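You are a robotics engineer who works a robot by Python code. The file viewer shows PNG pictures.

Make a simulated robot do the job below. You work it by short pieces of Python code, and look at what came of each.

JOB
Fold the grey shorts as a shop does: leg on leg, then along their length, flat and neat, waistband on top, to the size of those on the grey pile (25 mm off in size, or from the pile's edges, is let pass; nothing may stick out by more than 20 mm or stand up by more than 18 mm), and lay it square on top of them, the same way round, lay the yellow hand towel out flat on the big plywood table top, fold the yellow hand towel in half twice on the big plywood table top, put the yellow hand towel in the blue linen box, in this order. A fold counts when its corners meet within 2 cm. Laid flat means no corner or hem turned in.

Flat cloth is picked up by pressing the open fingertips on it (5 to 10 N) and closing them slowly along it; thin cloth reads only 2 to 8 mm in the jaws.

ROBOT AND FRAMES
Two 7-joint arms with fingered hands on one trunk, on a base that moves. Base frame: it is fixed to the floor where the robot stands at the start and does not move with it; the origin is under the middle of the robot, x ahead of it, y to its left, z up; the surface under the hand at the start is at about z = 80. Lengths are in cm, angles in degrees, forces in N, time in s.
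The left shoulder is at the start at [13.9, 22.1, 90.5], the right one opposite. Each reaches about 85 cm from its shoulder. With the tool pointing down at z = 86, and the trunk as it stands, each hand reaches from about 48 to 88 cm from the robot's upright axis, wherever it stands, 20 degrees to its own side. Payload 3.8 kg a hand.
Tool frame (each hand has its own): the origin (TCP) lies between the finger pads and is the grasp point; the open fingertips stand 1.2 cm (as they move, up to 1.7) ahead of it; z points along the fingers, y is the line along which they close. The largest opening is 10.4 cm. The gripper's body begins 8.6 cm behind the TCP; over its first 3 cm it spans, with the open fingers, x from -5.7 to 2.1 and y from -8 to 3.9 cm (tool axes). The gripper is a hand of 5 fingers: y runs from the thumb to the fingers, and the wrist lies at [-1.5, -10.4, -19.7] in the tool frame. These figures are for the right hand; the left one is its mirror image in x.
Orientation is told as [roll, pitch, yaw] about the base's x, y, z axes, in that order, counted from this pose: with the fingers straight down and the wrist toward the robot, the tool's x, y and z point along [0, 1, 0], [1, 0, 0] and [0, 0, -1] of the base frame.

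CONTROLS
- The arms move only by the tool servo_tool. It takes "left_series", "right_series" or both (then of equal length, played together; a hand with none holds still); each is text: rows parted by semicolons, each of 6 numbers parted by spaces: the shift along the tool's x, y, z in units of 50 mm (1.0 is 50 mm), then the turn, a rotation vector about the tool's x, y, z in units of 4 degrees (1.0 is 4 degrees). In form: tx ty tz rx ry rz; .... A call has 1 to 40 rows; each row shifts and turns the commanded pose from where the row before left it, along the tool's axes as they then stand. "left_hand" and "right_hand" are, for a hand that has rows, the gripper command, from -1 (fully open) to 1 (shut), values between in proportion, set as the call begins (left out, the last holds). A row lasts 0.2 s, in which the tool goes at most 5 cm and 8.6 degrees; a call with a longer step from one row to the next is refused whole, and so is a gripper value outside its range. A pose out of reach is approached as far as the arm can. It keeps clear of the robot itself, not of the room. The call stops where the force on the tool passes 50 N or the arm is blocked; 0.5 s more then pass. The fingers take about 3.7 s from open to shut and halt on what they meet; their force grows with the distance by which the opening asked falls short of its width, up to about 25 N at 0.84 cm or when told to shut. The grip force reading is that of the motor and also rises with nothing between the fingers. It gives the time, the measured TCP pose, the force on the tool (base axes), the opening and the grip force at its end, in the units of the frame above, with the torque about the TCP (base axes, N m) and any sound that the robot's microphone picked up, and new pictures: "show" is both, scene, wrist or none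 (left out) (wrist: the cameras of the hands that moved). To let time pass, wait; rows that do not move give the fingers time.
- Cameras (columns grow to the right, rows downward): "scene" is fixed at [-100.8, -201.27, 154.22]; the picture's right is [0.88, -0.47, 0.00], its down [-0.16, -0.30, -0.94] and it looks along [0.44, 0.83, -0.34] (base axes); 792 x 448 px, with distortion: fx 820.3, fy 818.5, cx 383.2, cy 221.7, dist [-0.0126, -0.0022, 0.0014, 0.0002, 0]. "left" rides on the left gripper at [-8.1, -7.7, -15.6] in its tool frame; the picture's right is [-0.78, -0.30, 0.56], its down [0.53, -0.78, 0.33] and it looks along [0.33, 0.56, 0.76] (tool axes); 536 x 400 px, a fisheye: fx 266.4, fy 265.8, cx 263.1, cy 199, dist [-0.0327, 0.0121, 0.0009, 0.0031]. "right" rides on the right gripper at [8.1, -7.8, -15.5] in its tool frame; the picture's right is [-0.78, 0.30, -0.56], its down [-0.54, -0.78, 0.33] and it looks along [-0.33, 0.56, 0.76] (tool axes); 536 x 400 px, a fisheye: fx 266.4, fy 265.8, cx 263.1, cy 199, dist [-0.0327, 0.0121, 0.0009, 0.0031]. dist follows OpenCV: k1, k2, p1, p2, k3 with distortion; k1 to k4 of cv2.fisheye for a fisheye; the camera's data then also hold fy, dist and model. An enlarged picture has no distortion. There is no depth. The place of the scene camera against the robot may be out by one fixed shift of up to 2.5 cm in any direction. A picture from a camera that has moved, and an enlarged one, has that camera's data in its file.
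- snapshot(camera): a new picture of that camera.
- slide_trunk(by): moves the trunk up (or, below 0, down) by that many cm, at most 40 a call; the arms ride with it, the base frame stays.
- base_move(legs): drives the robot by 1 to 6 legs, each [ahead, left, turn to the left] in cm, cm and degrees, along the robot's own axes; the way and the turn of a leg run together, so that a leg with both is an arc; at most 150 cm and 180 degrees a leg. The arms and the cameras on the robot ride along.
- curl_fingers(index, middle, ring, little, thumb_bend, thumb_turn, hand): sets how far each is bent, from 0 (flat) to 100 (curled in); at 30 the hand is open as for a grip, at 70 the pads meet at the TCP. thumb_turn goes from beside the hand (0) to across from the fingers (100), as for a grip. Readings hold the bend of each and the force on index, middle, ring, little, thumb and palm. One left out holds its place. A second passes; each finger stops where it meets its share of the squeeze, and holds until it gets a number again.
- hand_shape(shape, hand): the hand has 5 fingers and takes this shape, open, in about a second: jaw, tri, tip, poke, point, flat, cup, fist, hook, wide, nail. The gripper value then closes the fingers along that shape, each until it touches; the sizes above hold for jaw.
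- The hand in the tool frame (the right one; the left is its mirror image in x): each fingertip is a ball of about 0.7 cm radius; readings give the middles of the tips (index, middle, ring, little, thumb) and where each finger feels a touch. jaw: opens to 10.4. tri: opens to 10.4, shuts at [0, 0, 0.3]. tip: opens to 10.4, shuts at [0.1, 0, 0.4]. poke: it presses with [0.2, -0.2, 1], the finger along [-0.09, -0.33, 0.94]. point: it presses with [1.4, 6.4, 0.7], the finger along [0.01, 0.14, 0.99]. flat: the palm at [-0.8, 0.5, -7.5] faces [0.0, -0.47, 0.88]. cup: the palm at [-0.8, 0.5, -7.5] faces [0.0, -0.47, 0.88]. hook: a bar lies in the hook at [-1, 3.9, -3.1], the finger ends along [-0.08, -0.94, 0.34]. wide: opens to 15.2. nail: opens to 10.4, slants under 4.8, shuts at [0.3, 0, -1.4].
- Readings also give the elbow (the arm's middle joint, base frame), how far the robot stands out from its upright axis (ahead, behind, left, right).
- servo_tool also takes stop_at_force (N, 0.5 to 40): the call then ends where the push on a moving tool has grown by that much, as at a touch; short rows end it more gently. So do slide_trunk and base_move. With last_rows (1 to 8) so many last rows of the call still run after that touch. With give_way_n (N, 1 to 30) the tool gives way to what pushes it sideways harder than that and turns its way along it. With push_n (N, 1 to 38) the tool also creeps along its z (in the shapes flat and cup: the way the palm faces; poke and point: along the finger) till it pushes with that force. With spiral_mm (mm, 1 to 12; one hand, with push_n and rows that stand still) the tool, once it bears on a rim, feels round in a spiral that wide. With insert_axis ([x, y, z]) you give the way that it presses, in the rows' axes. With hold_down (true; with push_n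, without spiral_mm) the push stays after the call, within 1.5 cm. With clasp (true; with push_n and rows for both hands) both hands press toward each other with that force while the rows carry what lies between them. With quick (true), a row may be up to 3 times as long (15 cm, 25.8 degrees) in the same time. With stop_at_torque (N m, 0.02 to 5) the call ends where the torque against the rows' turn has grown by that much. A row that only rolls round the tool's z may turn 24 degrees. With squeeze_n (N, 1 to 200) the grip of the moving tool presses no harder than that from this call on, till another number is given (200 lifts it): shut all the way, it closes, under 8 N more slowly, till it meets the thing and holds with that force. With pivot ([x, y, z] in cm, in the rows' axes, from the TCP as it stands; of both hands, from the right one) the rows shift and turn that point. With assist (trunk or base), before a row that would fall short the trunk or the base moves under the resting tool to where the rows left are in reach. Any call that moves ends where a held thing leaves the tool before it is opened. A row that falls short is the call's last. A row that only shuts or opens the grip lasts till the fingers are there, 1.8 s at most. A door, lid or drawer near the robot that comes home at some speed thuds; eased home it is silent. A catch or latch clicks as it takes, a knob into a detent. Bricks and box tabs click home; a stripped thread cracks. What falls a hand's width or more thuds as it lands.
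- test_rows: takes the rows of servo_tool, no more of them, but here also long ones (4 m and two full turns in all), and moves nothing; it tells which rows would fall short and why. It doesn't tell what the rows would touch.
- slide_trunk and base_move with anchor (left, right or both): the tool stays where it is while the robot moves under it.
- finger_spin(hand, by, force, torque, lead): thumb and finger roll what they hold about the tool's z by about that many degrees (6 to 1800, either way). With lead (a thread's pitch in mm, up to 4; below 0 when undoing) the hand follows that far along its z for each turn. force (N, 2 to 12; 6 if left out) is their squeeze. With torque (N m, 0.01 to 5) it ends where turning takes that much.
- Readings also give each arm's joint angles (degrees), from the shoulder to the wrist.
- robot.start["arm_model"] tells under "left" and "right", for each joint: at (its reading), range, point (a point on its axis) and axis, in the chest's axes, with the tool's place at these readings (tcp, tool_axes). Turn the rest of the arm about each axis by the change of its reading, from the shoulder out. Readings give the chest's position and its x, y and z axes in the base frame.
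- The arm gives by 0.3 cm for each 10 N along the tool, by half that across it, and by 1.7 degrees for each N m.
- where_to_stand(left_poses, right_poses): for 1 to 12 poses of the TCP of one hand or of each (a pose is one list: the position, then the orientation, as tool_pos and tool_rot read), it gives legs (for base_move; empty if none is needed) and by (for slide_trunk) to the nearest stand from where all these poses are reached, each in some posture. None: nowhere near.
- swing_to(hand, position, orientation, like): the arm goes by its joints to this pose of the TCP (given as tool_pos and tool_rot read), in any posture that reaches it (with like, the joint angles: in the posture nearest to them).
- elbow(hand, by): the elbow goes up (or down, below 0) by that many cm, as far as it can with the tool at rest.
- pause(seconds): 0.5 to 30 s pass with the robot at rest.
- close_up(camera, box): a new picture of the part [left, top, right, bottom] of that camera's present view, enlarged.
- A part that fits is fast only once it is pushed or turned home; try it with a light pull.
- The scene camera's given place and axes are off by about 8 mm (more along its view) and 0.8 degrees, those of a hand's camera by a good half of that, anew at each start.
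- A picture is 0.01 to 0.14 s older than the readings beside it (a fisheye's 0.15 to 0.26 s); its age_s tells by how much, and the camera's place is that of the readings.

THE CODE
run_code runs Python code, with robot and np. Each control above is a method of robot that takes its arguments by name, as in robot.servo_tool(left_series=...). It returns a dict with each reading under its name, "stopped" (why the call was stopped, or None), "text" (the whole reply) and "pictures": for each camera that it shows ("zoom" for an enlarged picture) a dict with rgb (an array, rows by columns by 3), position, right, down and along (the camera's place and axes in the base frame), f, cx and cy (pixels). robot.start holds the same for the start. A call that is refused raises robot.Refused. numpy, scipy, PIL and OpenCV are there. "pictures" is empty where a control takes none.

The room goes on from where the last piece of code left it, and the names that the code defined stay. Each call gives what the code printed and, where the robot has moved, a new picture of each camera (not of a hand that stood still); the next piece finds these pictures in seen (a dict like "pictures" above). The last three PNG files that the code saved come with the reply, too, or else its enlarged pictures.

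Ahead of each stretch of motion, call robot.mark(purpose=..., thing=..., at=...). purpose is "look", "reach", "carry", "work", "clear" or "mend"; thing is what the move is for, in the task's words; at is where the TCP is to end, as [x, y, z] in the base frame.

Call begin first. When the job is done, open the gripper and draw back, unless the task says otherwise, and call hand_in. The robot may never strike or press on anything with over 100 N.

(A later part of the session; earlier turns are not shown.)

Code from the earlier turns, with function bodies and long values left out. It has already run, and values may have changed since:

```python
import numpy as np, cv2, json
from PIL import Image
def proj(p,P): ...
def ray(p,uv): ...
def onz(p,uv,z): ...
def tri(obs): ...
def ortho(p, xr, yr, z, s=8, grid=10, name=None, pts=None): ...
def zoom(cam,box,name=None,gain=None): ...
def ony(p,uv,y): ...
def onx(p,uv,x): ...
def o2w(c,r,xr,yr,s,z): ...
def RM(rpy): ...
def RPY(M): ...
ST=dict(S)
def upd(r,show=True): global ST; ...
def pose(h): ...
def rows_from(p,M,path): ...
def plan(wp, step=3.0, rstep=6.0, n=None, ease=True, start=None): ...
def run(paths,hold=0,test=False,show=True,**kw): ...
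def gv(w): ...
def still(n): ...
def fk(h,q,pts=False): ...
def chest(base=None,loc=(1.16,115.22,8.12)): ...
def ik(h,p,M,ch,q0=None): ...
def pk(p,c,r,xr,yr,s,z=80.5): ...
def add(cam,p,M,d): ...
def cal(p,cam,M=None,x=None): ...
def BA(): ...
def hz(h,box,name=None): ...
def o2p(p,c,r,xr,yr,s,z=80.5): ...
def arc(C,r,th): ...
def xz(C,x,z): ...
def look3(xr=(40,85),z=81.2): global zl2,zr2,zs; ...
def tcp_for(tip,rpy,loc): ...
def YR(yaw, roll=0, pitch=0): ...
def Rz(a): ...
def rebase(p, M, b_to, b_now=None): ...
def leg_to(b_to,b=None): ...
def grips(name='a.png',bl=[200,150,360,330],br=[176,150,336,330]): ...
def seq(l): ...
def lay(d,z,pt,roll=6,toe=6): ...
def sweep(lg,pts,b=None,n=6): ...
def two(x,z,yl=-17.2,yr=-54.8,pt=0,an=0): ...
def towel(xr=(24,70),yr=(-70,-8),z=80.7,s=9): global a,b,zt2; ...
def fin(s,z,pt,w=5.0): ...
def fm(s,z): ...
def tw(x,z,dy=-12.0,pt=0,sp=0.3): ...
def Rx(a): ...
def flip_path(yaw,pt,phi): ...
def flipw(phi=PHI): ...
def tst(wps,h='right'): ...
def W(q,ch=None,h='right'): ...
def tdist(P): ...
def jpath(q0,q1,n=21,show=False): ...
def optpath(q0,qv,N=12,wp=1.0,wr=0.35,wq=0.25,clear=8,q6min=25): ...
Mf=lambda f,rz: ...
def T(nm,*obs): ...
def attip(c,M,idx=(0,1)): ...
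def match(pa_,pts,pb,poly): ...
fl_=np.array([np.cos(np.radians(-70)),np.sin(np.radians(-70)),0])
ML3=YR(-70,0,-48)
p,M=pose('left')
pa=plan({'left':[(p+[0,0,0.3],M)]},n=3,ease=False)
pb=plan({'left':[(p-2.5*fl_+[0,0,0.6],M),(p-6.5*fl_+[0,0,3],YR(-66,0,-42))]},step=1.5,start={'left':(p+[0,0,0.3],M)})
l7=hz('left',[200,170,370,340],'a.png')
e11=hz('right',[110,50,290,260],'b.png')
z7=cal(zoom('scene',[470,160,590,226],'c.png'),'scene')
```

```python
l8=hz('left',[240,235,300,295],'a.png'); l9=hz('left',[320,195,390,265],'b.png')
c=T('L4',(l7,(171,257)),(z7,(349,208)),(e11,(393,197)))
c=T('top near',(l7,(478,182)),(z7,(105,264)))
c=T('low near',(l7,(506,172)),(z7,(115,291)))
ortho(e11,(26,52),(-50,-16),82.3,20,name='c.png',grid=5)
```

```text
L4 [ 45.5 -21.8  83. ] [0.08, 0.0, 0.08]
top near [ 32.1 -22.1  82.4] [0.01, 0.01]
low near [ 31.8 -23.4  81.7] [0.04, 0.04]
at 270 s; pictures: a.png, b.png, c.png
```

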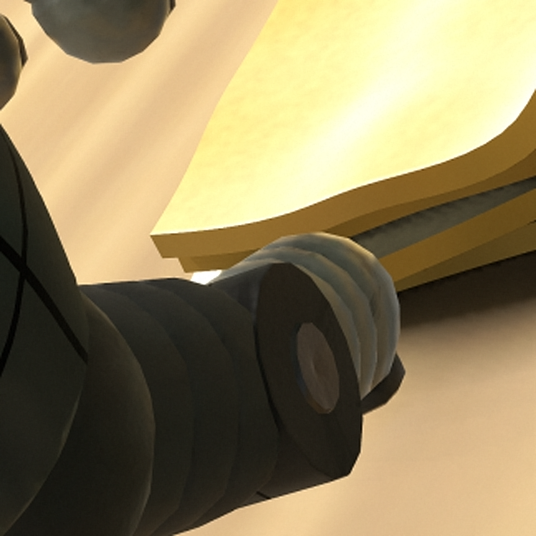

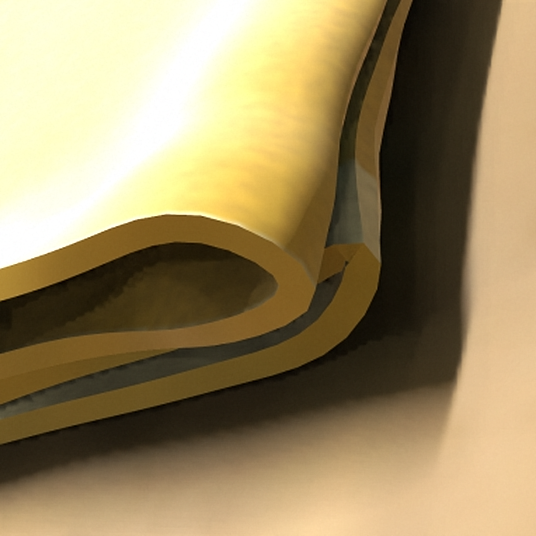

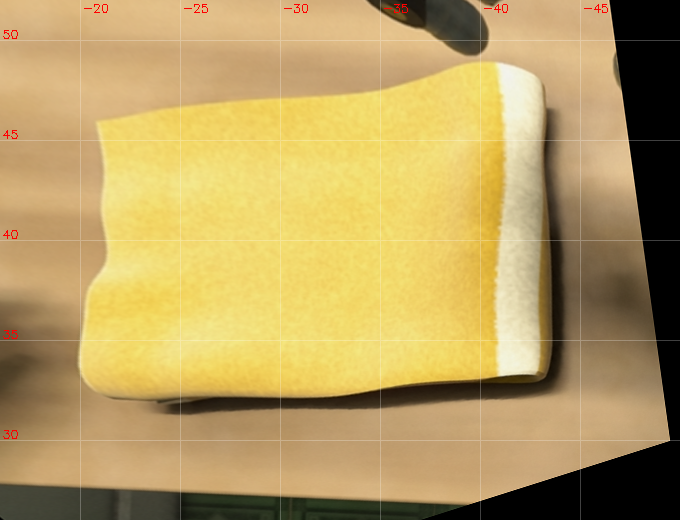

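```python
CH=(np.array(ST['chest position']),np.array(ST['chest axes']).T)
def tipsat(w): 
    t=np.array([[0.6,w/2+0.8,0.45],[-1.1,w/2+0.8,0.45],[-2.7,w/2+0.85,0.1],[-4.2,w/2+0.9,-1.2],[0,-w/2-0.8,0.28]]); return t
WO=6.0; tp=tipsat(WO); fo=np.array([-0.25,WO/2+0.8,0.45])
def at(c,M): return np.array(c,float)-M@fo
for yaw in (80,74,68):
    MA=YR(yaw+6,0,-8); MB=YR(yaw,0,-8); MC=YR(yaw,0,-58)
    wps=[(at((39.3,-38.1,85.5),MA),MA),(at((39.3,-38.1,82.5),MA),MA),(at((36.6,-57.5,82.5),MB),MB),(at((36.2,-60.3,82.5),YR(yaw,0,-33)),YR(yaw,0,-33)),(at((35.8,-63,82.5),MC),MC)]
    wps+= [(wps[-1][0]+2.3*MC[:,1],MC),((35.5,-60,92),YR(yaw,0,-50)),((35,-52,104),YR(yaw-15,0,-40)),((35,-52,110),YR(30,0,-35)),((38,-52,110),YR(5,0,-35))]
    print(yaw,tst(wps)['text'].split('\n')[0])
    q=np.array(ST['right_joint angles'])
    for pp,MM in wps:
        q,e,el,wr=ik('right',pp,MM,CH,q); print('  ',np.round(pp,1),np.round(RPY(MM)),q,e,np.round(el),np.round(wr))
```

```text
80 right hand would fall short: row 10 (row 10: joint 5, 7 at its end (1 is at the shoulder); short by 2.3 cm and 20.0 degrees; another posture of the arm reaches the last pose; with assist the robot looks for a place from which the rows are in reach)
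   [ 38.8 -41.9  85.4] [ 0. -8. 86.] [ 67.  30. -63.  86. -88.  63. 135.] 0.0 [ 15. -77. 101.] [ 39. -55. 104.]
   [ 38.8 -41.9  82.4] [ 0. -8. 86.] [ 67.  31. -67.  84. -86.  58. 132.] 0.0 [ 15. -77. 101.] [ 39. -55. 101.]
   [ 35.7 -61.2  82.4] [ 0. -8. 80.] [ 60.  61. -62.  96. -70.  58. 118.] 0.0 [  6. -89. 104.] [ 35. -74. 101.]
   [ 35.4 -63.6  80.8] [  0. -33.  80.] [ 41.  60. -48.  83. -39.  62.  84.] 0.0 [  2. -89. 101.] [ 33. -83.  92.]
   [ 35.1 -65.3  79.5] [  0. -58.  80.] [ 36.  48. -43.  58. -21.  83.  65.] 0.0 [  3. -85.  96.] [ 33. -88.  81.]
   [ 35.3 -64.1  81.5] [  0. -58.  80.] [ 36.  51. -45.  64. -18.  79.  66.] 0.0 [  3. -86.  97.] [ 33. -86.  83.]
   [ 35.5 -60.   92. ] [  0. -50.  80.] [ 42.  64. -46.  91. -21.  61.  82.] 0.0 [  2. -90. 102.] [ 33. -82.  97.]
   [ 35 -52 104] [ -0. -40.  65.] [ 69.  73. -60. 120. -47.  28. 130.] 0.0 [  2. -92. 110.] [ 28. -71. 112.]
   [ 35 -52 110] [ -0. -35.  30.] [ 161.   63. -147.  122.  -57.    8.  172.] 8.92 [  1. -90. 125.] [ 26. -69. 121.]
   [ 38 -52 110] [  0. -35.   5.] [ 154.   50. -147.  109.  -42.    1.  172.] 18.59 [  5. -86. 129.] [ 32. -69. 120.]
74 right hand would fall short: row 10 (row 10: joint 5, 7 at its end (1 is at the shoulder); short by 2.3 cm and 20.0 degrees; another posture of the arm reaches the last pose; with assist the robot looks for a place from which the rows are in reach)
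   [ 38.4 -41.8  85.4] [ 0. -8. 80.] [ 65.  32. -62.  91. -93.  60. 144.] 0.0 [ 14. -78. 100.] [ 38. -55. 104.]
   [ 38.4 -41.8  82.4] [ 0. -8. 80.] [ 64.  32. -65.  89. -92.  56. 142.] 0.0 [ 14. -78. 100.] [ 38. -55. 101.]
   [ 35.3 -61.1  82.4] [ 0. -8. 74.] [ 56.  63. -60. 100. -74.  53. 126.] 0.0 [  4. -90. 104.] [ 33. -74. 101.]
   [ 35.  -63.5  80.8] [  0. -33.  74.] [ 33.  62. -41.  89. -41.  54.  87.] 0.0 [  0. -90. 101.] [ 31. -83.  92.]
   [ 34.9 -65.2  79.5] [  0. -58.  74.] [ 26.  49. -34.  67. -22.  75.  65.] 0.0 [  0. -86.  95.] [ 30. -87.  81.]
   [ 35.2 -64.1  81.5] [  0. -58.  74.] [ 27.  52. -35.  72. -20.  71.  67.] 0.0 [  0. -86.  96.] [ 31. -86.  83.]
   [ 35.5 -60.   92. ] [ -0. -50.  74.] [ 32.  65. -36.  96. -22.  53.  83.] 0.0 [ -0. -90. 102.] [ 31. -81.  97.]
   [ 35 -52 104] [  0. -40.  59.] [ 66.  75. -57. 124. -62.  22. 145.] 0.0 [  1. -92. 110.] [ 26. -71. 112.]
   [ 35 -52 110] [ -0. -35.  30.] [ 161.   63. -147.  122.  -57.    8.  172.] 8.92 [  1. -90. 125.] [ 26. -69. 121.]
   [ 38 -52 110] [  0. -35.   5.] [ 154.   50. -147.  109.  -42.    1.  172.] 18.59 [  5. -86. 129.] [ 32. -69. 120.]
68 right hand would fall short: row 10 (row 10: joint 5, 7 at its end (1 is at the shoulder); short by 2.3 cm and 20.0 degrees; another posture of the arm reaches the last pose; with assist the robot looks for a place from which the rows are in reach)
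   [ 38.  -41.7  85.4] [ 0. -8. 74.] [  61.   33.  -59.   95. -101.   59.  153.] 0.0 [ 13. -78.  99.] [ 36. -55. 104.]
   [ 38.  -41.7  82.4] [ 0. -8. 74.] [  58.   32.  -59.   93. -103.   57.  151.] 0.0 [ 13. -78.  98.] [ 36. -55. 101.]
   [ 34.9 -61.   82.4] [ 0. -8. 68.] [ 49.  64. -52. 105. -81.  51. 135.] 0.0 [  3. -90. 103.] [ 31. -74. 101.]
   [ 34.7 -63.4  80.8] [  0. -33.  68.] [ 20.  60. -27.  95. -48.  49.  94.] 0.0 [ -3. -89.  99.] [ 29. -82.  92.]
   [ 34.7 -65.1  79.5] [  0. -58.  68.] [ 15.  45. -19.  74. -30.  70.  69.] 0.0 [ -3. -85.  93.] [ 28. -86.  81.]
   [ 35.1 -64.   81.5] [  0. -58.  68.] [ 16.  48. -20.  79. -28.  66.  70.] 0.0 [ -3. -86.  94.] [ 28. -85.  83.]
   [ 35.5 -60.   92. ] [ -0. -50.  68.] [ 20.  63. -23. 102. -29.  47.  88.] 0.0 [ -3. -90. 100.] [ 29. -81.  97.]
   [ 35 -52 104] [  0. -40.  53.] [  27.   50.  -11.  129. -100.   45.  167.] 0.0 [  1. -87.  97.] [ 24. -69. 112.]
   [ 35 -52 110] [ -0. -35.  30.] [  36.   -3.   -2.  139. -155.   96.  172.] 0.0 [  8. -63.  89.] [ 19. -63. 120.]
   [ 38 -52 110] [  0. -35.   5.] [  32.   -4.    1.  138. -164.   88.  172.] 8.52 [  6. -63.  88.] [ 20. -65. 118.]
at 270 s; pictures: scene
```

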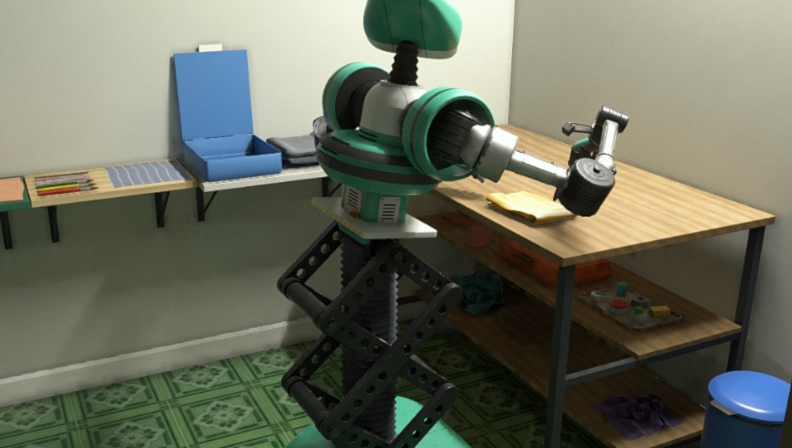

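```python
yaw=76
MA=YR(yaw+6,0,-8); MB=YR(yaw,0,-8); MC=YR(yaw,0,-58)
pick=[(at((39.3,-38.1,85.5),MA),MA),(at((39.3,-38.1,82.5),MA),MA),(at((36.6,-57.5,82.5),MB),MB),(at((36.2,-60.3,82.5),YR(yaw,0,-33)),YR(yaw,0,-33)),(at((35.8,-63,82.5),MC),MC)]
pick+=[(pick[-1][0]+2.3*MC[:,1],MC)]
b_box=np.array([-14,-15,88.])
def relb(p,M,b_from,b_to):
    R=Rz(b_to[2]-b_from[2]); return np.array([b_to[0],b_to[1],0])+R@(np.array(p,float)-[b_from[0],b_from[1],0]),R@M
bn=np.array(ST['robot x, y, heading'])
lay=[relb(p,M,b_box,bn) for p,M in (((-18.5,48,110),YR(90,0,-50)),((-18.5,57,108),YR(90,0,-50)),((-18.5,57.5,99),YR(90,0,-50)),((-18.5,50,91),YR(90,0,-42)),((-18.5,44.5,86.5),YR(90,0,-32)),((-18.5,41,92),YR(90,0,-40)))]
print(np.round(lay[0][0],1))
for name,lift in {
 'A':[((35.5,-59,92),YR(yaw,0,-55)),((38,-54,103),YR(55,0,-55)),((43,-48,108),YR(25,0,-55))],
 'B':[((35.5,-59,92),YR(yaw,0,-58)),((38,-54,103),YR(55,0,-62)),((43,-48,108),YR(22,0,-62))],
 'C':[((35.5,-59,92),YR(yaw,0,-52)),((38,-54,103),YR(55,0,-48)),((43,-48,108),YR(25,0,-48))],
 'D':[((35.5,-59,92),YR(yaw,0,-55)),((40,-56,101),YR(50,0,-55)),((46,-54,104),YR(15,0,-55))],
 }.items():
    w=pick+lift+lay
    print(name,tst(w)['text'].split('\n')[0])
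    q=np.array(ST['right_joint angles'])
    pa=plan({'right':w},step=2,rstep=3,ease=False)['right']
    for i,(pp,MM) in enumerate(pa):
        q,e,el,wr=ik('right',pp,MM,CH,q)
        if i%6==0 and i>30: print('  ',np.round(pp,1),np.round(RPY(MM)),q,e,np.round(el))
```

```text
[ 49.  -36.2 110. ]
A every row is in reach
   [ 35.4 -61.8  85.9] [  0. -57.  76.] [ 39.  61. -53.  81.  -8.  64.  65.] 0.0 [  2. -89. 101.]
   [ 36.1 -57.1  96.6] [ -0. -55.  68.] [ 43.  71. -49. 106.  -5.  40.  74.] 0.0 [ -0. -92. 105.]
   [ 38.6 -53.1 104.1] [  0. -55.  50.] [ 51.  74. -50. 123.  -1.   6.  77.] 0.0 [  0. -92. 107.]
   [ 41.5 -49.9 107.1] [  0. -55.  33.] [ 54.  61. -50. 129.   3. -28.  68.] 0.0 [  5. -89. 104.]
   [ 45.1 -42.3 109.2] [  0. -53.  15.] [ 60.  30. -54. 121.  -8. -63.  59.] 0.0 [ 14. -77.  99.]
   [ 52.1 -36.1 109.7] [  0. -50.   2.] [ 73.   9. -61.  94. -15. -74.  64.] 0.0 [ 19. -67. 102.]
   [ 58.4 -35.9 102.5] [  0. -50.   2.] [ 76.   8. -70.  76. -18. -62.  78.] 0.0 [ 19. -66. 103.]
   [ 52.8 -36.1  92.5] [  0. -44.   2.] [ 62.  10. -70.  85. -23. -65.  77.] 0.0 [ 16. -67.  97.]
   [ 43.9 -36.4  87.4] [ -0. -35.   2.] [ 47.  12. -65. 100. -25. -74.  69.] 0.0 [ 11. -68.  92.]
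B every row is in reach
   [ 35.4 -61.8  86. ] [ -0. -58.  76.] [ 39.  61. -52.  81.  -7.  65.  64.] 0.0 [  2. -89. 100.]
   [ 36.1 -57.   96.6] [ -0. -59.  69.] [ 39.  70. -47. 104.   0.  43.  68.] 0.0 [ -0. -91. 104.]
   [ 38.6 -53.2 104. ] [ -0. -62.  51.] [ 32.  68. -34. 121.  10.  11.  59.] 0.0 [ -1. -91. 103.]
   [ 41.1 -50.4 106.8] [ -0. -62.  33.] [ 30.  50. -29. 129.   2. -21.  53.] 0.0 [  2. -86.  96.]
   [ 44.4 -44.5 108.8] [  1. -58.  15.] [ 42.  25. -39. 125. -15. -53.  48.] 0.0 [  9. -75.  92.]
   [ 49.8 -36.2 110. ] [  0. -50.   2.] [ 68.   8. -58.  99. -18. -77.  60.] 0.0 [ 18. -66. 100.]
   [ 58.3 -35.9 104.9] [  0. -50.   2.] [ 78.   8. -69.  78. -15. -63.  75.] 0.0 [ 20. -66. 104.]
   [ 54.6 -36.   93.9] [  0. -45.   2.] [ 65.   9. -70.  81. -23. -64.  79.] 0.0 [ 17. -67.  98.]
   [ 45.1 -36.4  86.5] [ -0. -33.   2.] [ 50.  12. -66.  97. -21. -73.  69.] 0.0 [ 12. -68.  93.]
C every row is in reach
   [ 35.4 -61.8  85.9] [ -0. -55.  76.] [ 40.  62. -54.  82.  -8.  63.  65.] 0.0 [  2. -89. 101.]
   [ 36.1 -57.1  96.5] [  0. -51.  68.] [ 48.  73. -53. 107. -10.  38.  80.] 0.0 [  0. -92. 106.]
   [ 38.6 -53.2 104. ] [  0. -48.  51.] [ 85.  77. -83. 123. -22.   5. 105.] 0.0 [  1. -92. 112.]
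   [ 41.5 -50.  107. ] [ -0. -48.  33.] [ 83.  67. -76. 129.  12. -30.  73.] 0.0 [  6. -90. 111.]
   [ 45.1 -42.5 109.2] [ -0. -49.  15.] [ 75.  36. -65. 121.   1. -66.  68.] 0.0 [ 15. -80. 105.]
   [ 52.1 -36.1 109.7] [  0. -50.   2.] [ 76.  11. -65.  94. -13. -75.  68.] 0.0 [ 19. -68. 104.]
   [ 58.4 -35.9 102.5] [  0. -50.   2.] [ 76.   8. -71.  76. -18. -62.  78.] 0.0 [ 19. -66. 103.]
   [ 52.8 -36.1  92.5] [ -0. -44.   2.] [ 62.  10. -70.  85. -23. -65.  77.] 0.0 [ 16. -67.  97.]
   [ 43.9 -36.4  87.4] [ -0. -35.   2.] [ 47.  12. -65. 100. -25. -74.  69.] 0.0 [ 11. -68.  92.]
D every row is in reach
   [ 35.4 -61.6  86.1] [ -0. -57.  76.] [ 39.  61. -53.  82.  -8.  64.  65.] 0.0 [  2. -89. 101.]
   [ 36.3 -57.8  95.4] [ -0. -55.  68.] [ 41.  71. -49. 104.  -5.  42.  72.] 0.0 [ -0. -92. 105.]
   [ 39.9 -56.  100.9] [  0. -55.  50.] [ 42.  73. -45. 117.   3.  13.  70.] 0.0 [ -1. -92. 106.]
   [ 43.2 -55.1 102.6] [ -0. -55.  33.] [ 36.  63. -35. 124.   2. -15.  63.] 0.0 [  1. -90. 102.]
   [ 46. -54. 104.] [  0. -55.  15.] [ 37.  45. -34. 125.  -8. -42.  57.] 0.0 [  4. -84.  96.]
   [ 47.6 -41.4 108.5] [  0. -52.   7.] [ 55.  17. -49. 113. -18. -69.  53.] 0.0 [ 14. -71.  96.]
   [ 54.3 -36.  109.3] [  0. -50.   2.] [ 75.   8. -62.  89. -15. -70.  66.] 0.0 [ 19. -66. 103.]
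   [ 58.4 -35.9 100.2] [  0. -50.   2.] [ 74.   8. -71.  75. -21. -60.  80.] 0.0 [ 19. -66. 102.]
   [ 51.2 -36.1  91.2] [  0. -42.   2.] [ 59.  11. -69.  88. -24. -67.  76.] 0.0 [ 15. -67.  96.]
   [ 42.9 -36.4  89.3] [ -0. -38.   2.] [ 45.  12. -64. 104. -29. -75.  67.] 0.0 [ 10. -68.  91.]
at 270 s; pictures: scene
```

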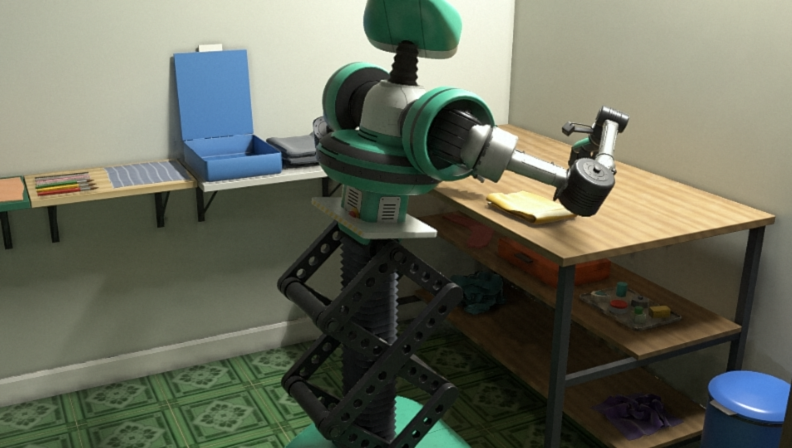

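```python
pl=plan({'left':[((35,-12,95),YR(-55,0,-22)),((33,-7,103),YR(-15,0,-5))]},step=3,rstep=6)
print(len(pl['left']))
a={'left_series':rows_from(*pose('left'),pl['left'])}
t=robot.test_rows(**a)['text']; print(t.split('\n')[0])
if 'every row is in reach' in t:
    robot.mark(purpose='clear',thing='folded yellow hand towel',at=[33,-7,103])
    run(pl,hold=2)
    l7=hz('left',[360,60,536,330],'a.png'); z7=cal(zoom('scene',[470,160,590,226],'c.png'),'scene')
```

```text
14
every row is in reach
t 273.1 stopped: None
  left [33.05, -6.97, 103.02] [-0.2, -5.2, -15.2] F [-0.2, 0.2, 0.2] w 2.52 grip 0.0 ff [0.0, 0.1, 0.0, 0.0, 0.0, 0.0] 
     q [-17.7, 80.9, 43.0, 121.0, 83.9, -67.0, 11.2] elb [-7.5, 8.67, 111.29]
  right [42.11, -47.99, 92.98] [0.1, -4.8, 72.0] F [-0.2, 0.1, 0.1] w 3.72 grip 0.0 ff [0.0, 0.0, 0.0, 0.0, 0.1, 0.0] 
     q [69.7, 35.5, -54.9, 88.9, -93.7, 69.1, 149.9] elb [14.6, -79.59, 104.01]
  base [-13.84, -42.92, -0.0] chest [-12.29, -42.54, 115.1] trunk [-22.4, 23.2]
   ["left joints allow a turn about the tool's z of: [180.0, -170.0]"]
at 273 s; pictures: scene, left, a.png, c.png
```

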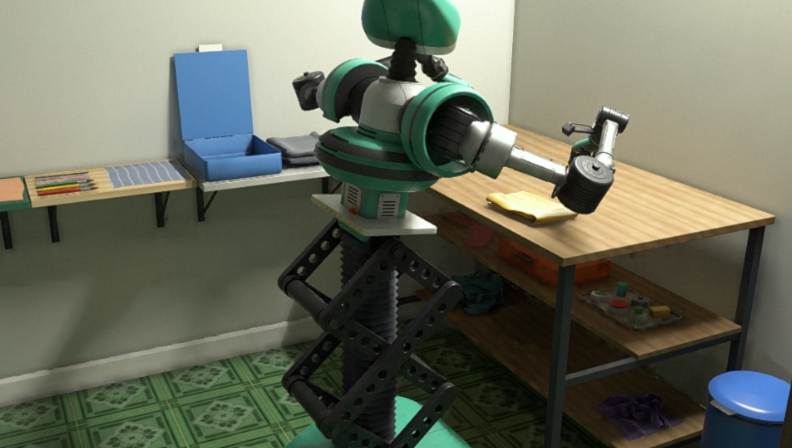

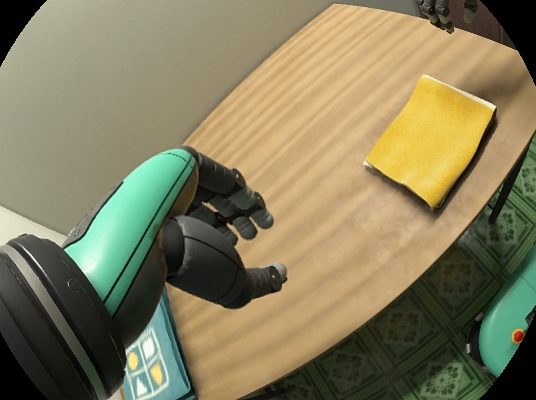

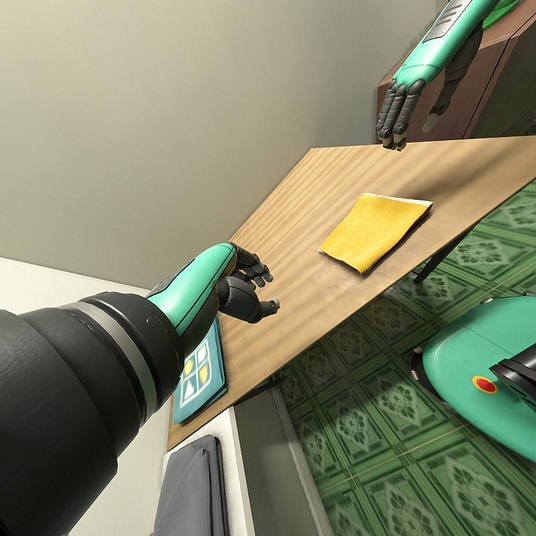

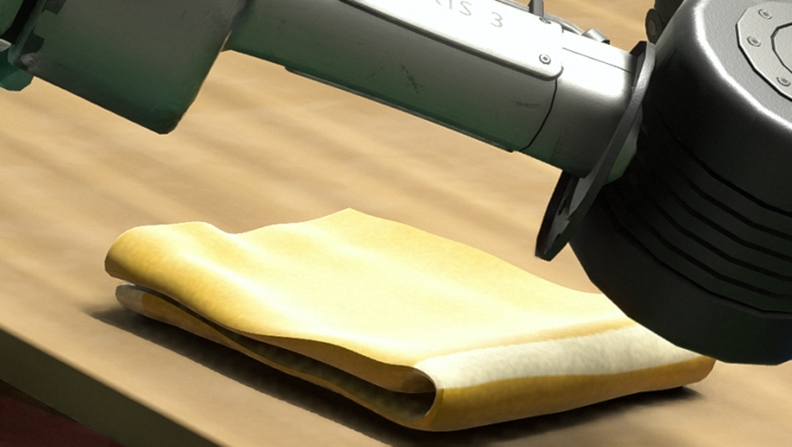

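```python
l8=hz('left',[350,140,400,190],'a.png'); l9=hz('left',[350,60,510,220],'b.png')
ortho(l9,(26,52),(-50,-16),82.5,20,name='t1.png',grid=5); ortho(e11,(26,52),(-50,-16),82.5,20,name='t2.png',grid=5)
Image.fromarray(np.hstack([np.array(Image.open('t1.png')),np.array(Image.open('t2.png'))])).save('c.png')
print(np.round(onz(z7,(440,400),81.8),1),np.round(onz(z7,(716,362),81.8),1))
```

```text
[ 34.9 -41.4  81.8] [ 48.1 -42.9  81.8]
at 273 s; pictures: t1.png, t2.png, c.png
```

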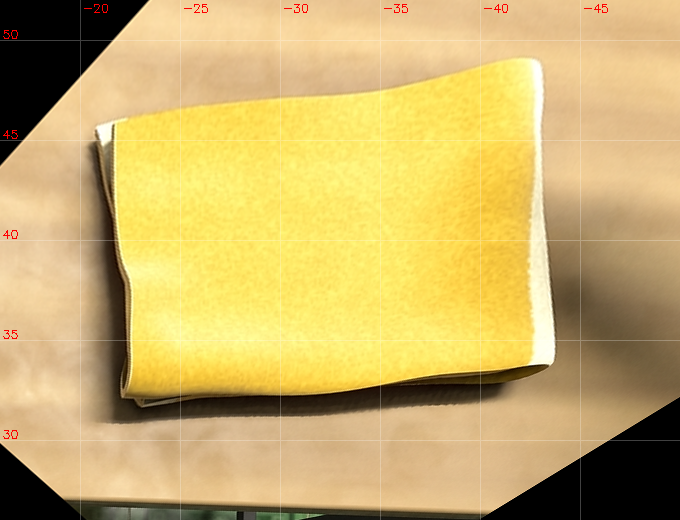

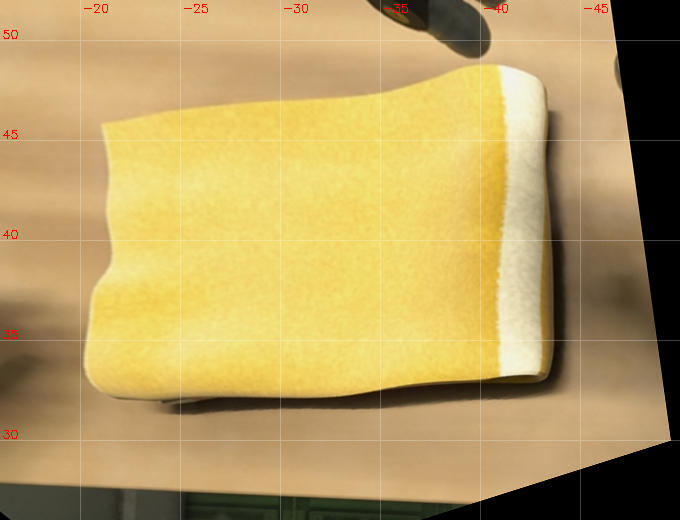

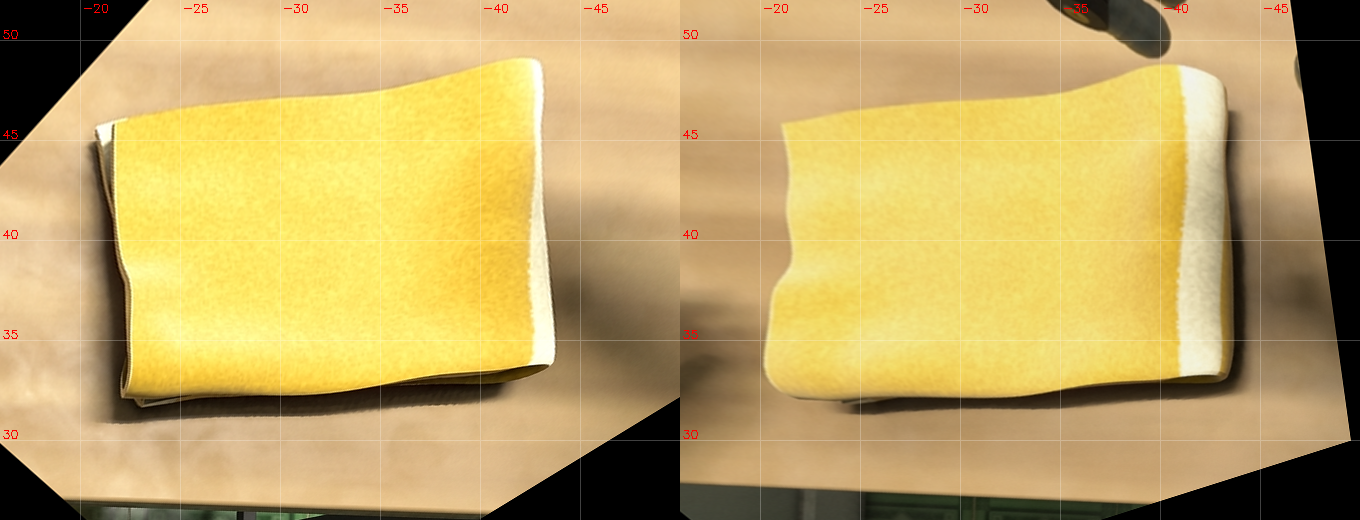

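```python
yaw=78
MA=YR(86,0,-7); MB=YR(yaw,0,-8); MC=YR(yaw,0,-58)
wps=[(at((40.3,-39.0,87.5),YR(82,0,-6)),YR(82,0,-6)),(at((40.1,-37.9,84.8),MA),MA),(at((40.1,-37.9,82.7),MA),MA)]
pa=plan({'right':wps},step=1.6,rstep=4); print(len(pa['right']))
rest=[(at((37.2,-57.5,82.5),MB),MB),(at((36.8,-60.3,82.5),YR(yaw,0,-33)),YR(yaw,0,-33)),(at((36.5,-63,82.5),MC),MC)]
t=tst(pa['right']+rest)['text']; print(t)
if 'every row is in reach' in t:
    robot.mark(purpose='reach',thing='folded yellow hand towel',at=[float(v) for v in np.round(wps[-1][0],1)])
    run(pa,right_hand=gv(WO))
    upd(robot.servo_tool(right_series=still(4),push_n=2.5))
    p,M=pose('right'); print(np.round(p+np.array(ST['right_fingertips'])@M.T,2))
    e1=hz('right',[100,60,400,360],'a.png'); l9=hz('left',[350,60,510,220],'b.png')
```

```text
11
every row is in reach
right fingertips at the last pose, as now bent (base frame): [[35.5, -63.6, 81.4], [37.2, -63.9, 81.4], [38.7, -64.5, 81.6], [40.0, -65.7, 82.5], [35.5, -66.3, 77.1]]
t 275.6 stopped: None
  left [33.05, -6.97, 102.99] [-0.2, -5.2, -15.3] F [-0.1, 0.1, 0.3] w 2.52 grip 0.1 ff [0.1, 0.0, 0.0, 0.1, 0.1, 0.0] 
     q [-17.8, 80.9, 42.9, 120.9, 83.9, -67.0, 11.1] elb [-7.5, 8.67, 111.29]
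  right [39.56, -41.61, 82.7] [0.1, -7.1, 86.1] F [0.0, 0.1, 0.1] w 5.85 grip 0.1 ff [0.1, 0.0, 0.1, 0.0, 0.1, 0.0] 
     q [62.1, 26.1, -59.5, 79.8, -91.8, 63.7, 131.0] elb [14.59, -75.19, 99.7]
  base [-13.84, -42.92, -0.0] chest [-12.29, -42.55, 115.1] trunk [-22.4, 23.2]
   ["right joints allow a turn about the tool's z of: [30.0, -70.0]"]
t 276.8 stopped: None
  left [33.04, -6.98, 103.0] [-0.2, -5.2, -15.3] F [-0.2, 0.2, 0.3] w 2.52 grip 0.0 ff [0.1, 0.1, 0.1, 0.1, 0.0, 0.0] 
     q [-17.8, 80.9, 42.9, 120.9, 83.9, -67.0, 11.1] elb [-7.5, 8.67, 111.29]
  right [39.55, -41.58, 82.36] [0.1, -7.2, 86.0] F [-0.3, 0.0, 0.9] w 5.85 grip 0.0 ff [0.0, 0.0, 0.0, 0.1, 0.1, 0.0] 
     q [61.9, 26.0, -59.6, 79.5, -91.9, 63.4, 130.7] elb [14.6, -75.17, 99.6]
  base [-13.84, -42.92, -0.0] chest [-12.3, -42.55, 115.1] trunk [-22.4, 23.2]
   ["right joints allow a turn about the tool's z of: [30.0, -70.0]"]
[[ 39.2  -37.91  82.49]
 [ 40.9  -38.    82.48]
 [ 42.47 -38.12  82.9 ]
 [ 43.98 -38.17  84.07]
 [ 39.43 -45.28  81.46]]
at 277 s; pictures: scene, right, a.png, b.png
```

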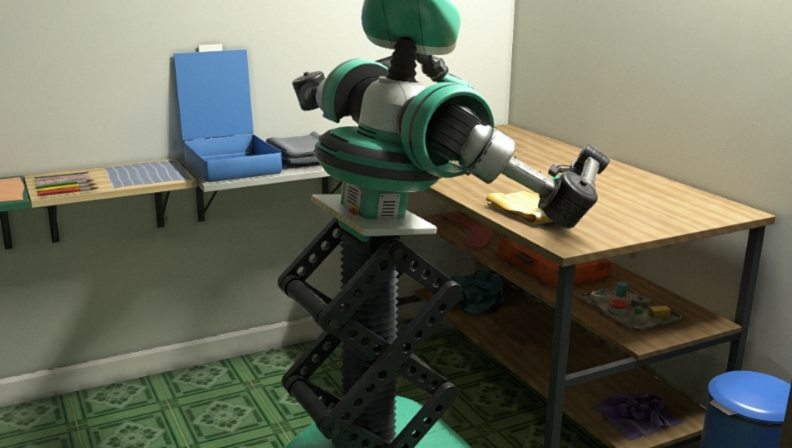

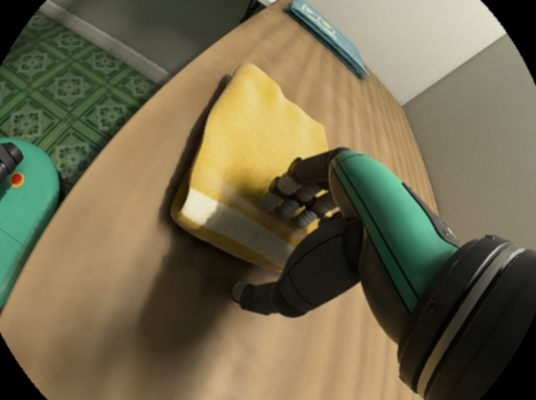

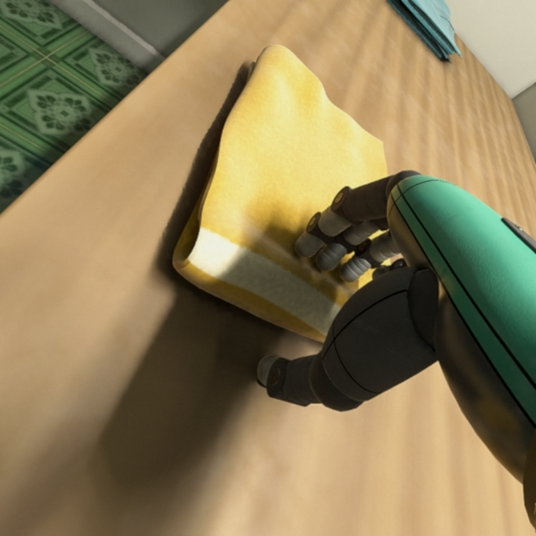

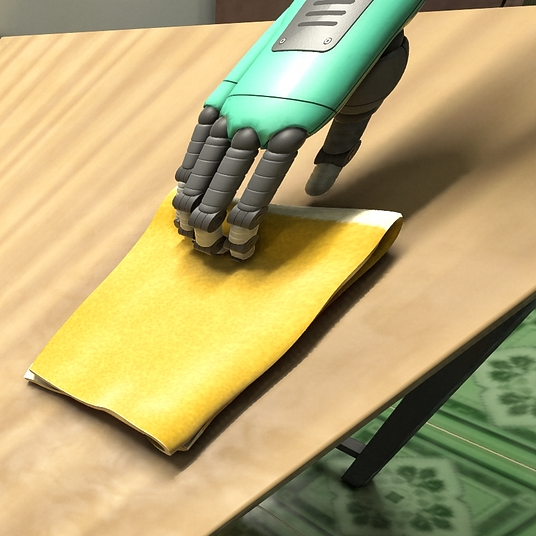

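```python
fo=np.array(ST['right_fingertips'])[:2].mean(0); print(fo)
MB=YR(yaw+1,0,-6)
pa=plan({'right':[(at((37.3,-57.6,82.42),MB),MB)]},step=1.3); print(len(pa['right']))
robot.mark(purpose='carry',thing='folded yellow hand towel, slid to the table edge for a grip',at=[36.0,-64.2,81.6])
r=run(pa,push_n=2.5)
p,M=pose('right'); print(np.round(p+np.array(ST['right_fingertips'])@M.T,2))
e1=hz('right',[100,60,400,360],'a.png'); l9=hz('left',[380,20,530,170],'b.png'); z7=cal(zoom('scene',[510,180,650,270],'c.png'),'scene')
```

```text
[-0.25  3.63  0.34]
19
t 281.1 stopped: None
  left [33.01, -6.94, 102.99] [-0.2, -5.2, -15.3] F [-0.2, 0.2, 0.3] w 2.52 grip 0.1 ff [0.0, 0.1, 0.1, 0.1, 0.1, 0.0] 
     q [-17.8, 80.9, 42.9, 120.9, 83.9, -67.0, 11.1] elb [-7.5, 8.67, 111.29]
  right [36.39, -60.99, 81.85] [-0.1, -6.6, 79.1] F [0.3, 2.4, 5.1] w 6.03 grip 0.1 ff [0.1, 0.0, 0.0, 0.1, 0.0, 0.1] 
     q [49.8, 54.9, -49.6, 93.3, -79.3, 63.2, 120.7] elb [5.49, -87.19, 101.89]
  base [-13.84, -42.91, -0.0] chest [-12.33, -42.51, 115.1] trunk [-22.4, 23.2]
   ["right joints allow a turn about the tool's z of: [30.0, -310.0]"]
[[ 36.52 -57.24  81.89]
 [ 38.26 -57.48  81.94]
 [ 39.87 -57.83  82.29]
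 [ 41.2  -58.12  83.54]
 [ 35.83 -64.66  80.99]]
at 281 s; pictures: scene, right, a.png, b.png, c.png
```

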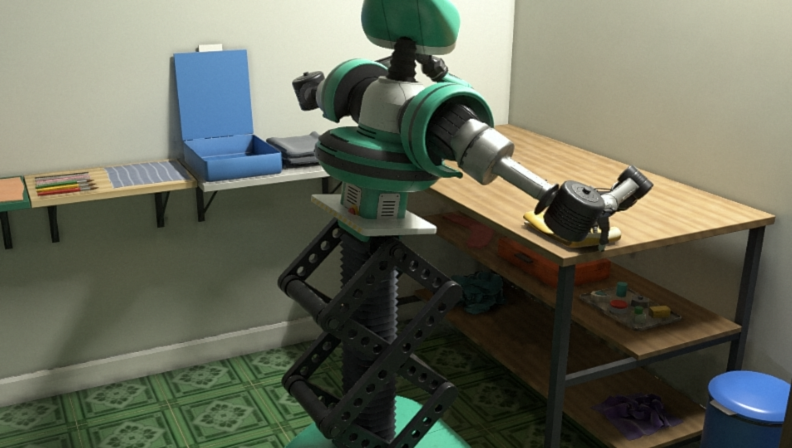

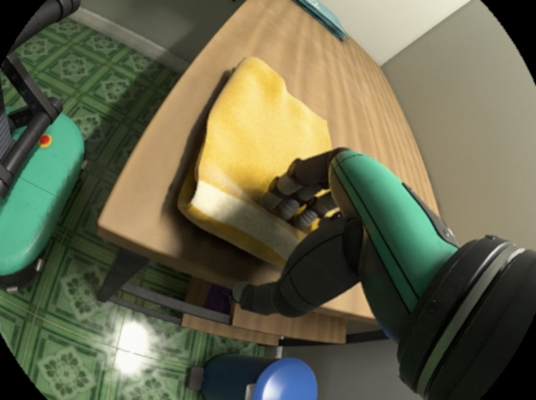

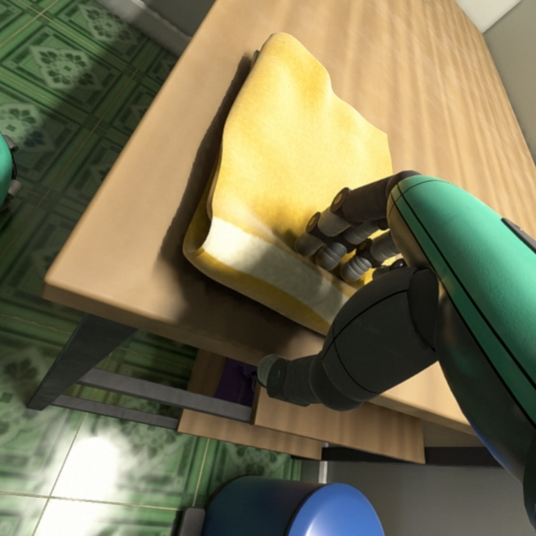

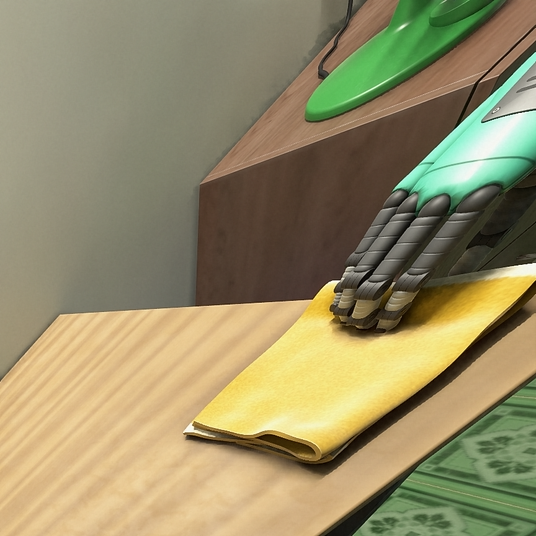

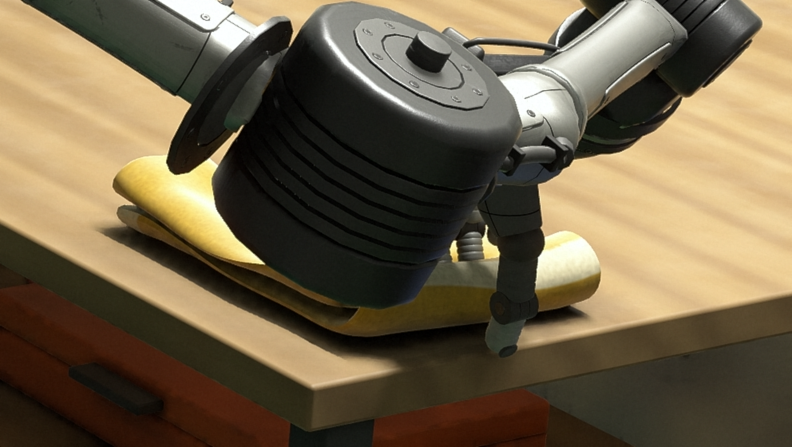

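```python
fo=np.array(ST['right_fingertips'])[:2].mean(0)
Y=lambda th: YR(yaw,0,-th)
wps=[(at((37.2,-59.0,82.1),Y(9)),Y(9)),(at((36.95,-61.2,82.15),Y(33)),Y(33)),(at((36.7,-63.3,82.2),Y(58)),Y(58))]
pa=plan({'right':wps},step=1.2,rstep=4.5); print(len(pa['right']))
r=run(pa,test=True)
if 'every row is in reach' in r['text']:
    r=run(pa,stop_at_force=15)
    p,M=pose('right'); print(np.round(p+np.array(ST['right_fingertips'])@M.T,2))
    e1=hz('right',[130,110,380,340],'a.png'); l9=hz('left',[400,10,530,140],'b.png'); z7=cal(zoom('scene',[510,190,670,290],'c.png'),'scene')
```

```text
16
every row is in reach
right fingertips at the last pose, as now bent (base frame): [[35.8, -63.2, 81.9], [37.5, -63.5, 82.0], [39.1, -64.2, 82.2], [40.3, -65.4, 83.0], [35.7, -67.4, 75.7]]
t 284.9 stopped: None
  left [33.01, -6.96, 103.01] [-0.2, -5.2, -15.3] F [-0.2, 0.1, 0.4] w 2.52 grip 0.0 ff [0.0, 0.1, 0.1, 0.0, 0.0, 0.0] 
     q [-17.8, 80.9, 42.9, 120.9, 83.9, -67.0, 11.1] elb [-7.5, 8.67, 111.29]
  right [35.88, -65.6, 79.09] [-0.2, -57.3, 78.1] F [-0.1, 0.8, 2.8] w 5.97 grip 0.1 ff [0.1, 0.0, 0.1, 0.0, 0.0, 0.0] 
     q [31.4, 41.0, -29.0, 54.6, -33.1, 85.1, 68.4] elb [3.11, -82.79, 94.5]
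  base [-13.84, -42.91, -0.0] chest [-12.33, -42.53, 115.1] trunk [-22.4, 23.2]
   ["right joints allow a turn about the tool's z of: [90.0, -250.0]"]
[[ 35.81 -63.23  81.93]
 [ 37.51 -63.62  82.03]
 [ 39.06 -64.19  82.28]
 [ 40.18 -65.43  83.05]
 [ 35.67 -67.27  75.68]]
at 285 s; pictures: scene, right, a.png, b.png, c.png
```

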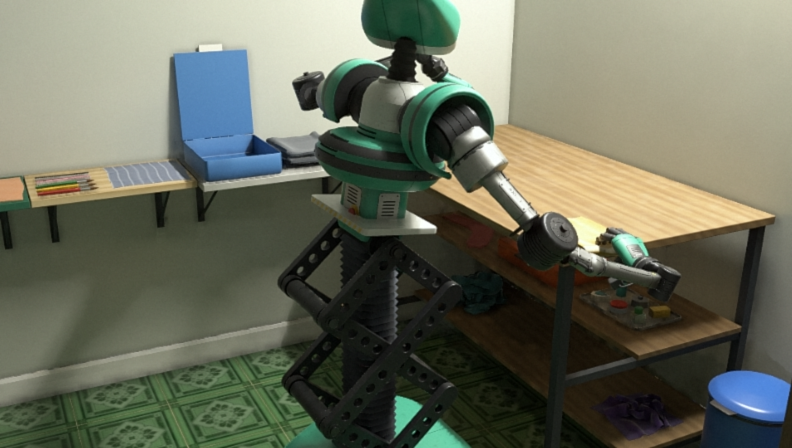

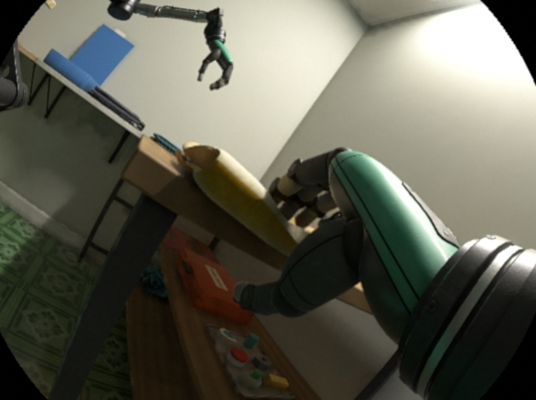

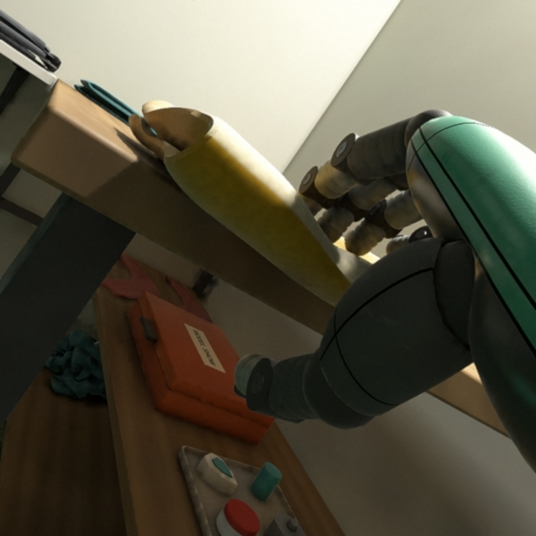

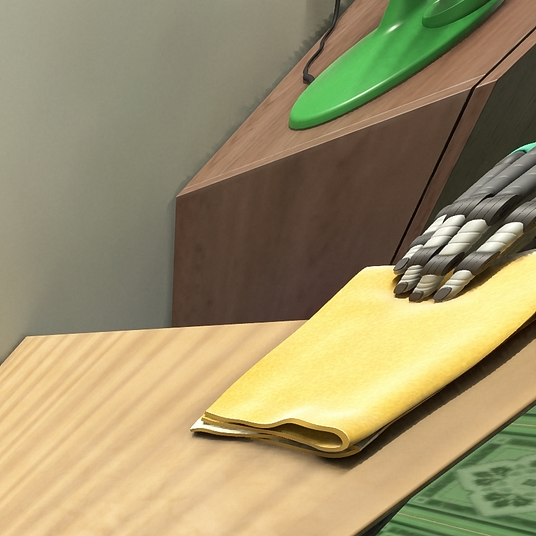

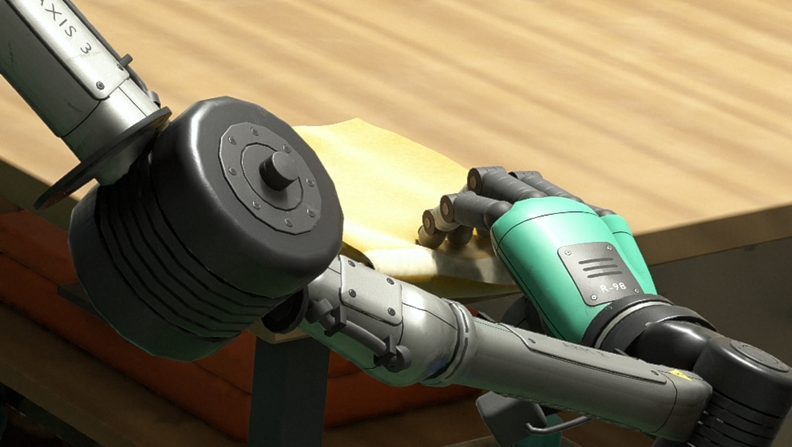

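```python
p,M=pose('right')
pa=plan({'right':[(p+2.65*M[:,1]+[0,-0.15,0.1],M)]},n=8,ease=False)
robot.mark(purpose='reach',thing='folded edge of the yellow hand towel',at=[float(v) for v in np.round(pa['right'][-1][0],1)])
r=run(pa,hold=4,right_hand=1)
p,M=pose('right'); print(ST['right_fingertips']); print(np.round(p+np.array(ST['right_fingertips'])@M.T,2))
e1=hz('right',[130,110,380,340],'a.png'); l9=hz('left',[400,10,530,140],'b.png'); z7=cal(zoom('scene',[510,190,670,290],'c.png'),'scene')
```

```text
t 287.9 stopped: None
  left [32.97, -6.96, 103.02] [-0.2, -5.2, -15.3] F [-0.3, 0.2, 0.3] w 2.52 grip 0.1 ff [0.1, 0.1, 0.0, 0.1, 0.0, 0.1] 
     q [-17.8, 80.9, 42.9, 120.9, 83.9, -67.0, 11.1] elb [-7.5, 8.67, 111.29]
  right [36.24, -64.34, 81.57] [-0.7, -57.5, 78.6] F [0.7, 0.8, 5.5] w 0.0 grip 24.6 ff [0.1, 0.0, 0.0, 0.0, 0.1, 0.0] 
     q [30.0, 43.0, -28.1, 61.9, -32.2, 81.0, 71.5] elb [2.3, -83.63, 94.8]
  base [-13.84, -42.91, -0.0] chest [-12.35, -42.53, 115.11] trunk [-22.4, 23.2]
   ["right joints allow a turn about the tool's z of: [90.0, -260.0]"]
[[0.58, 0.83, 0.52], [-1.22, 0.71, 0.49], [-2.9, 0.33, 0.06], [-4.36, 0.22, -1.26], [0.0, -1.24, 0.31]]
[[ 35.85 -63.35  81.99]
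 [ 37.6  -63.82  81.91]
 [ 39.12 -64.72  81.84]
 [ 40.3  -66.17  82.46]
 [ 36.16 -64.74  80.36]]
at 288 s; pictures: scene, right, a.png, b.png, c.png
```

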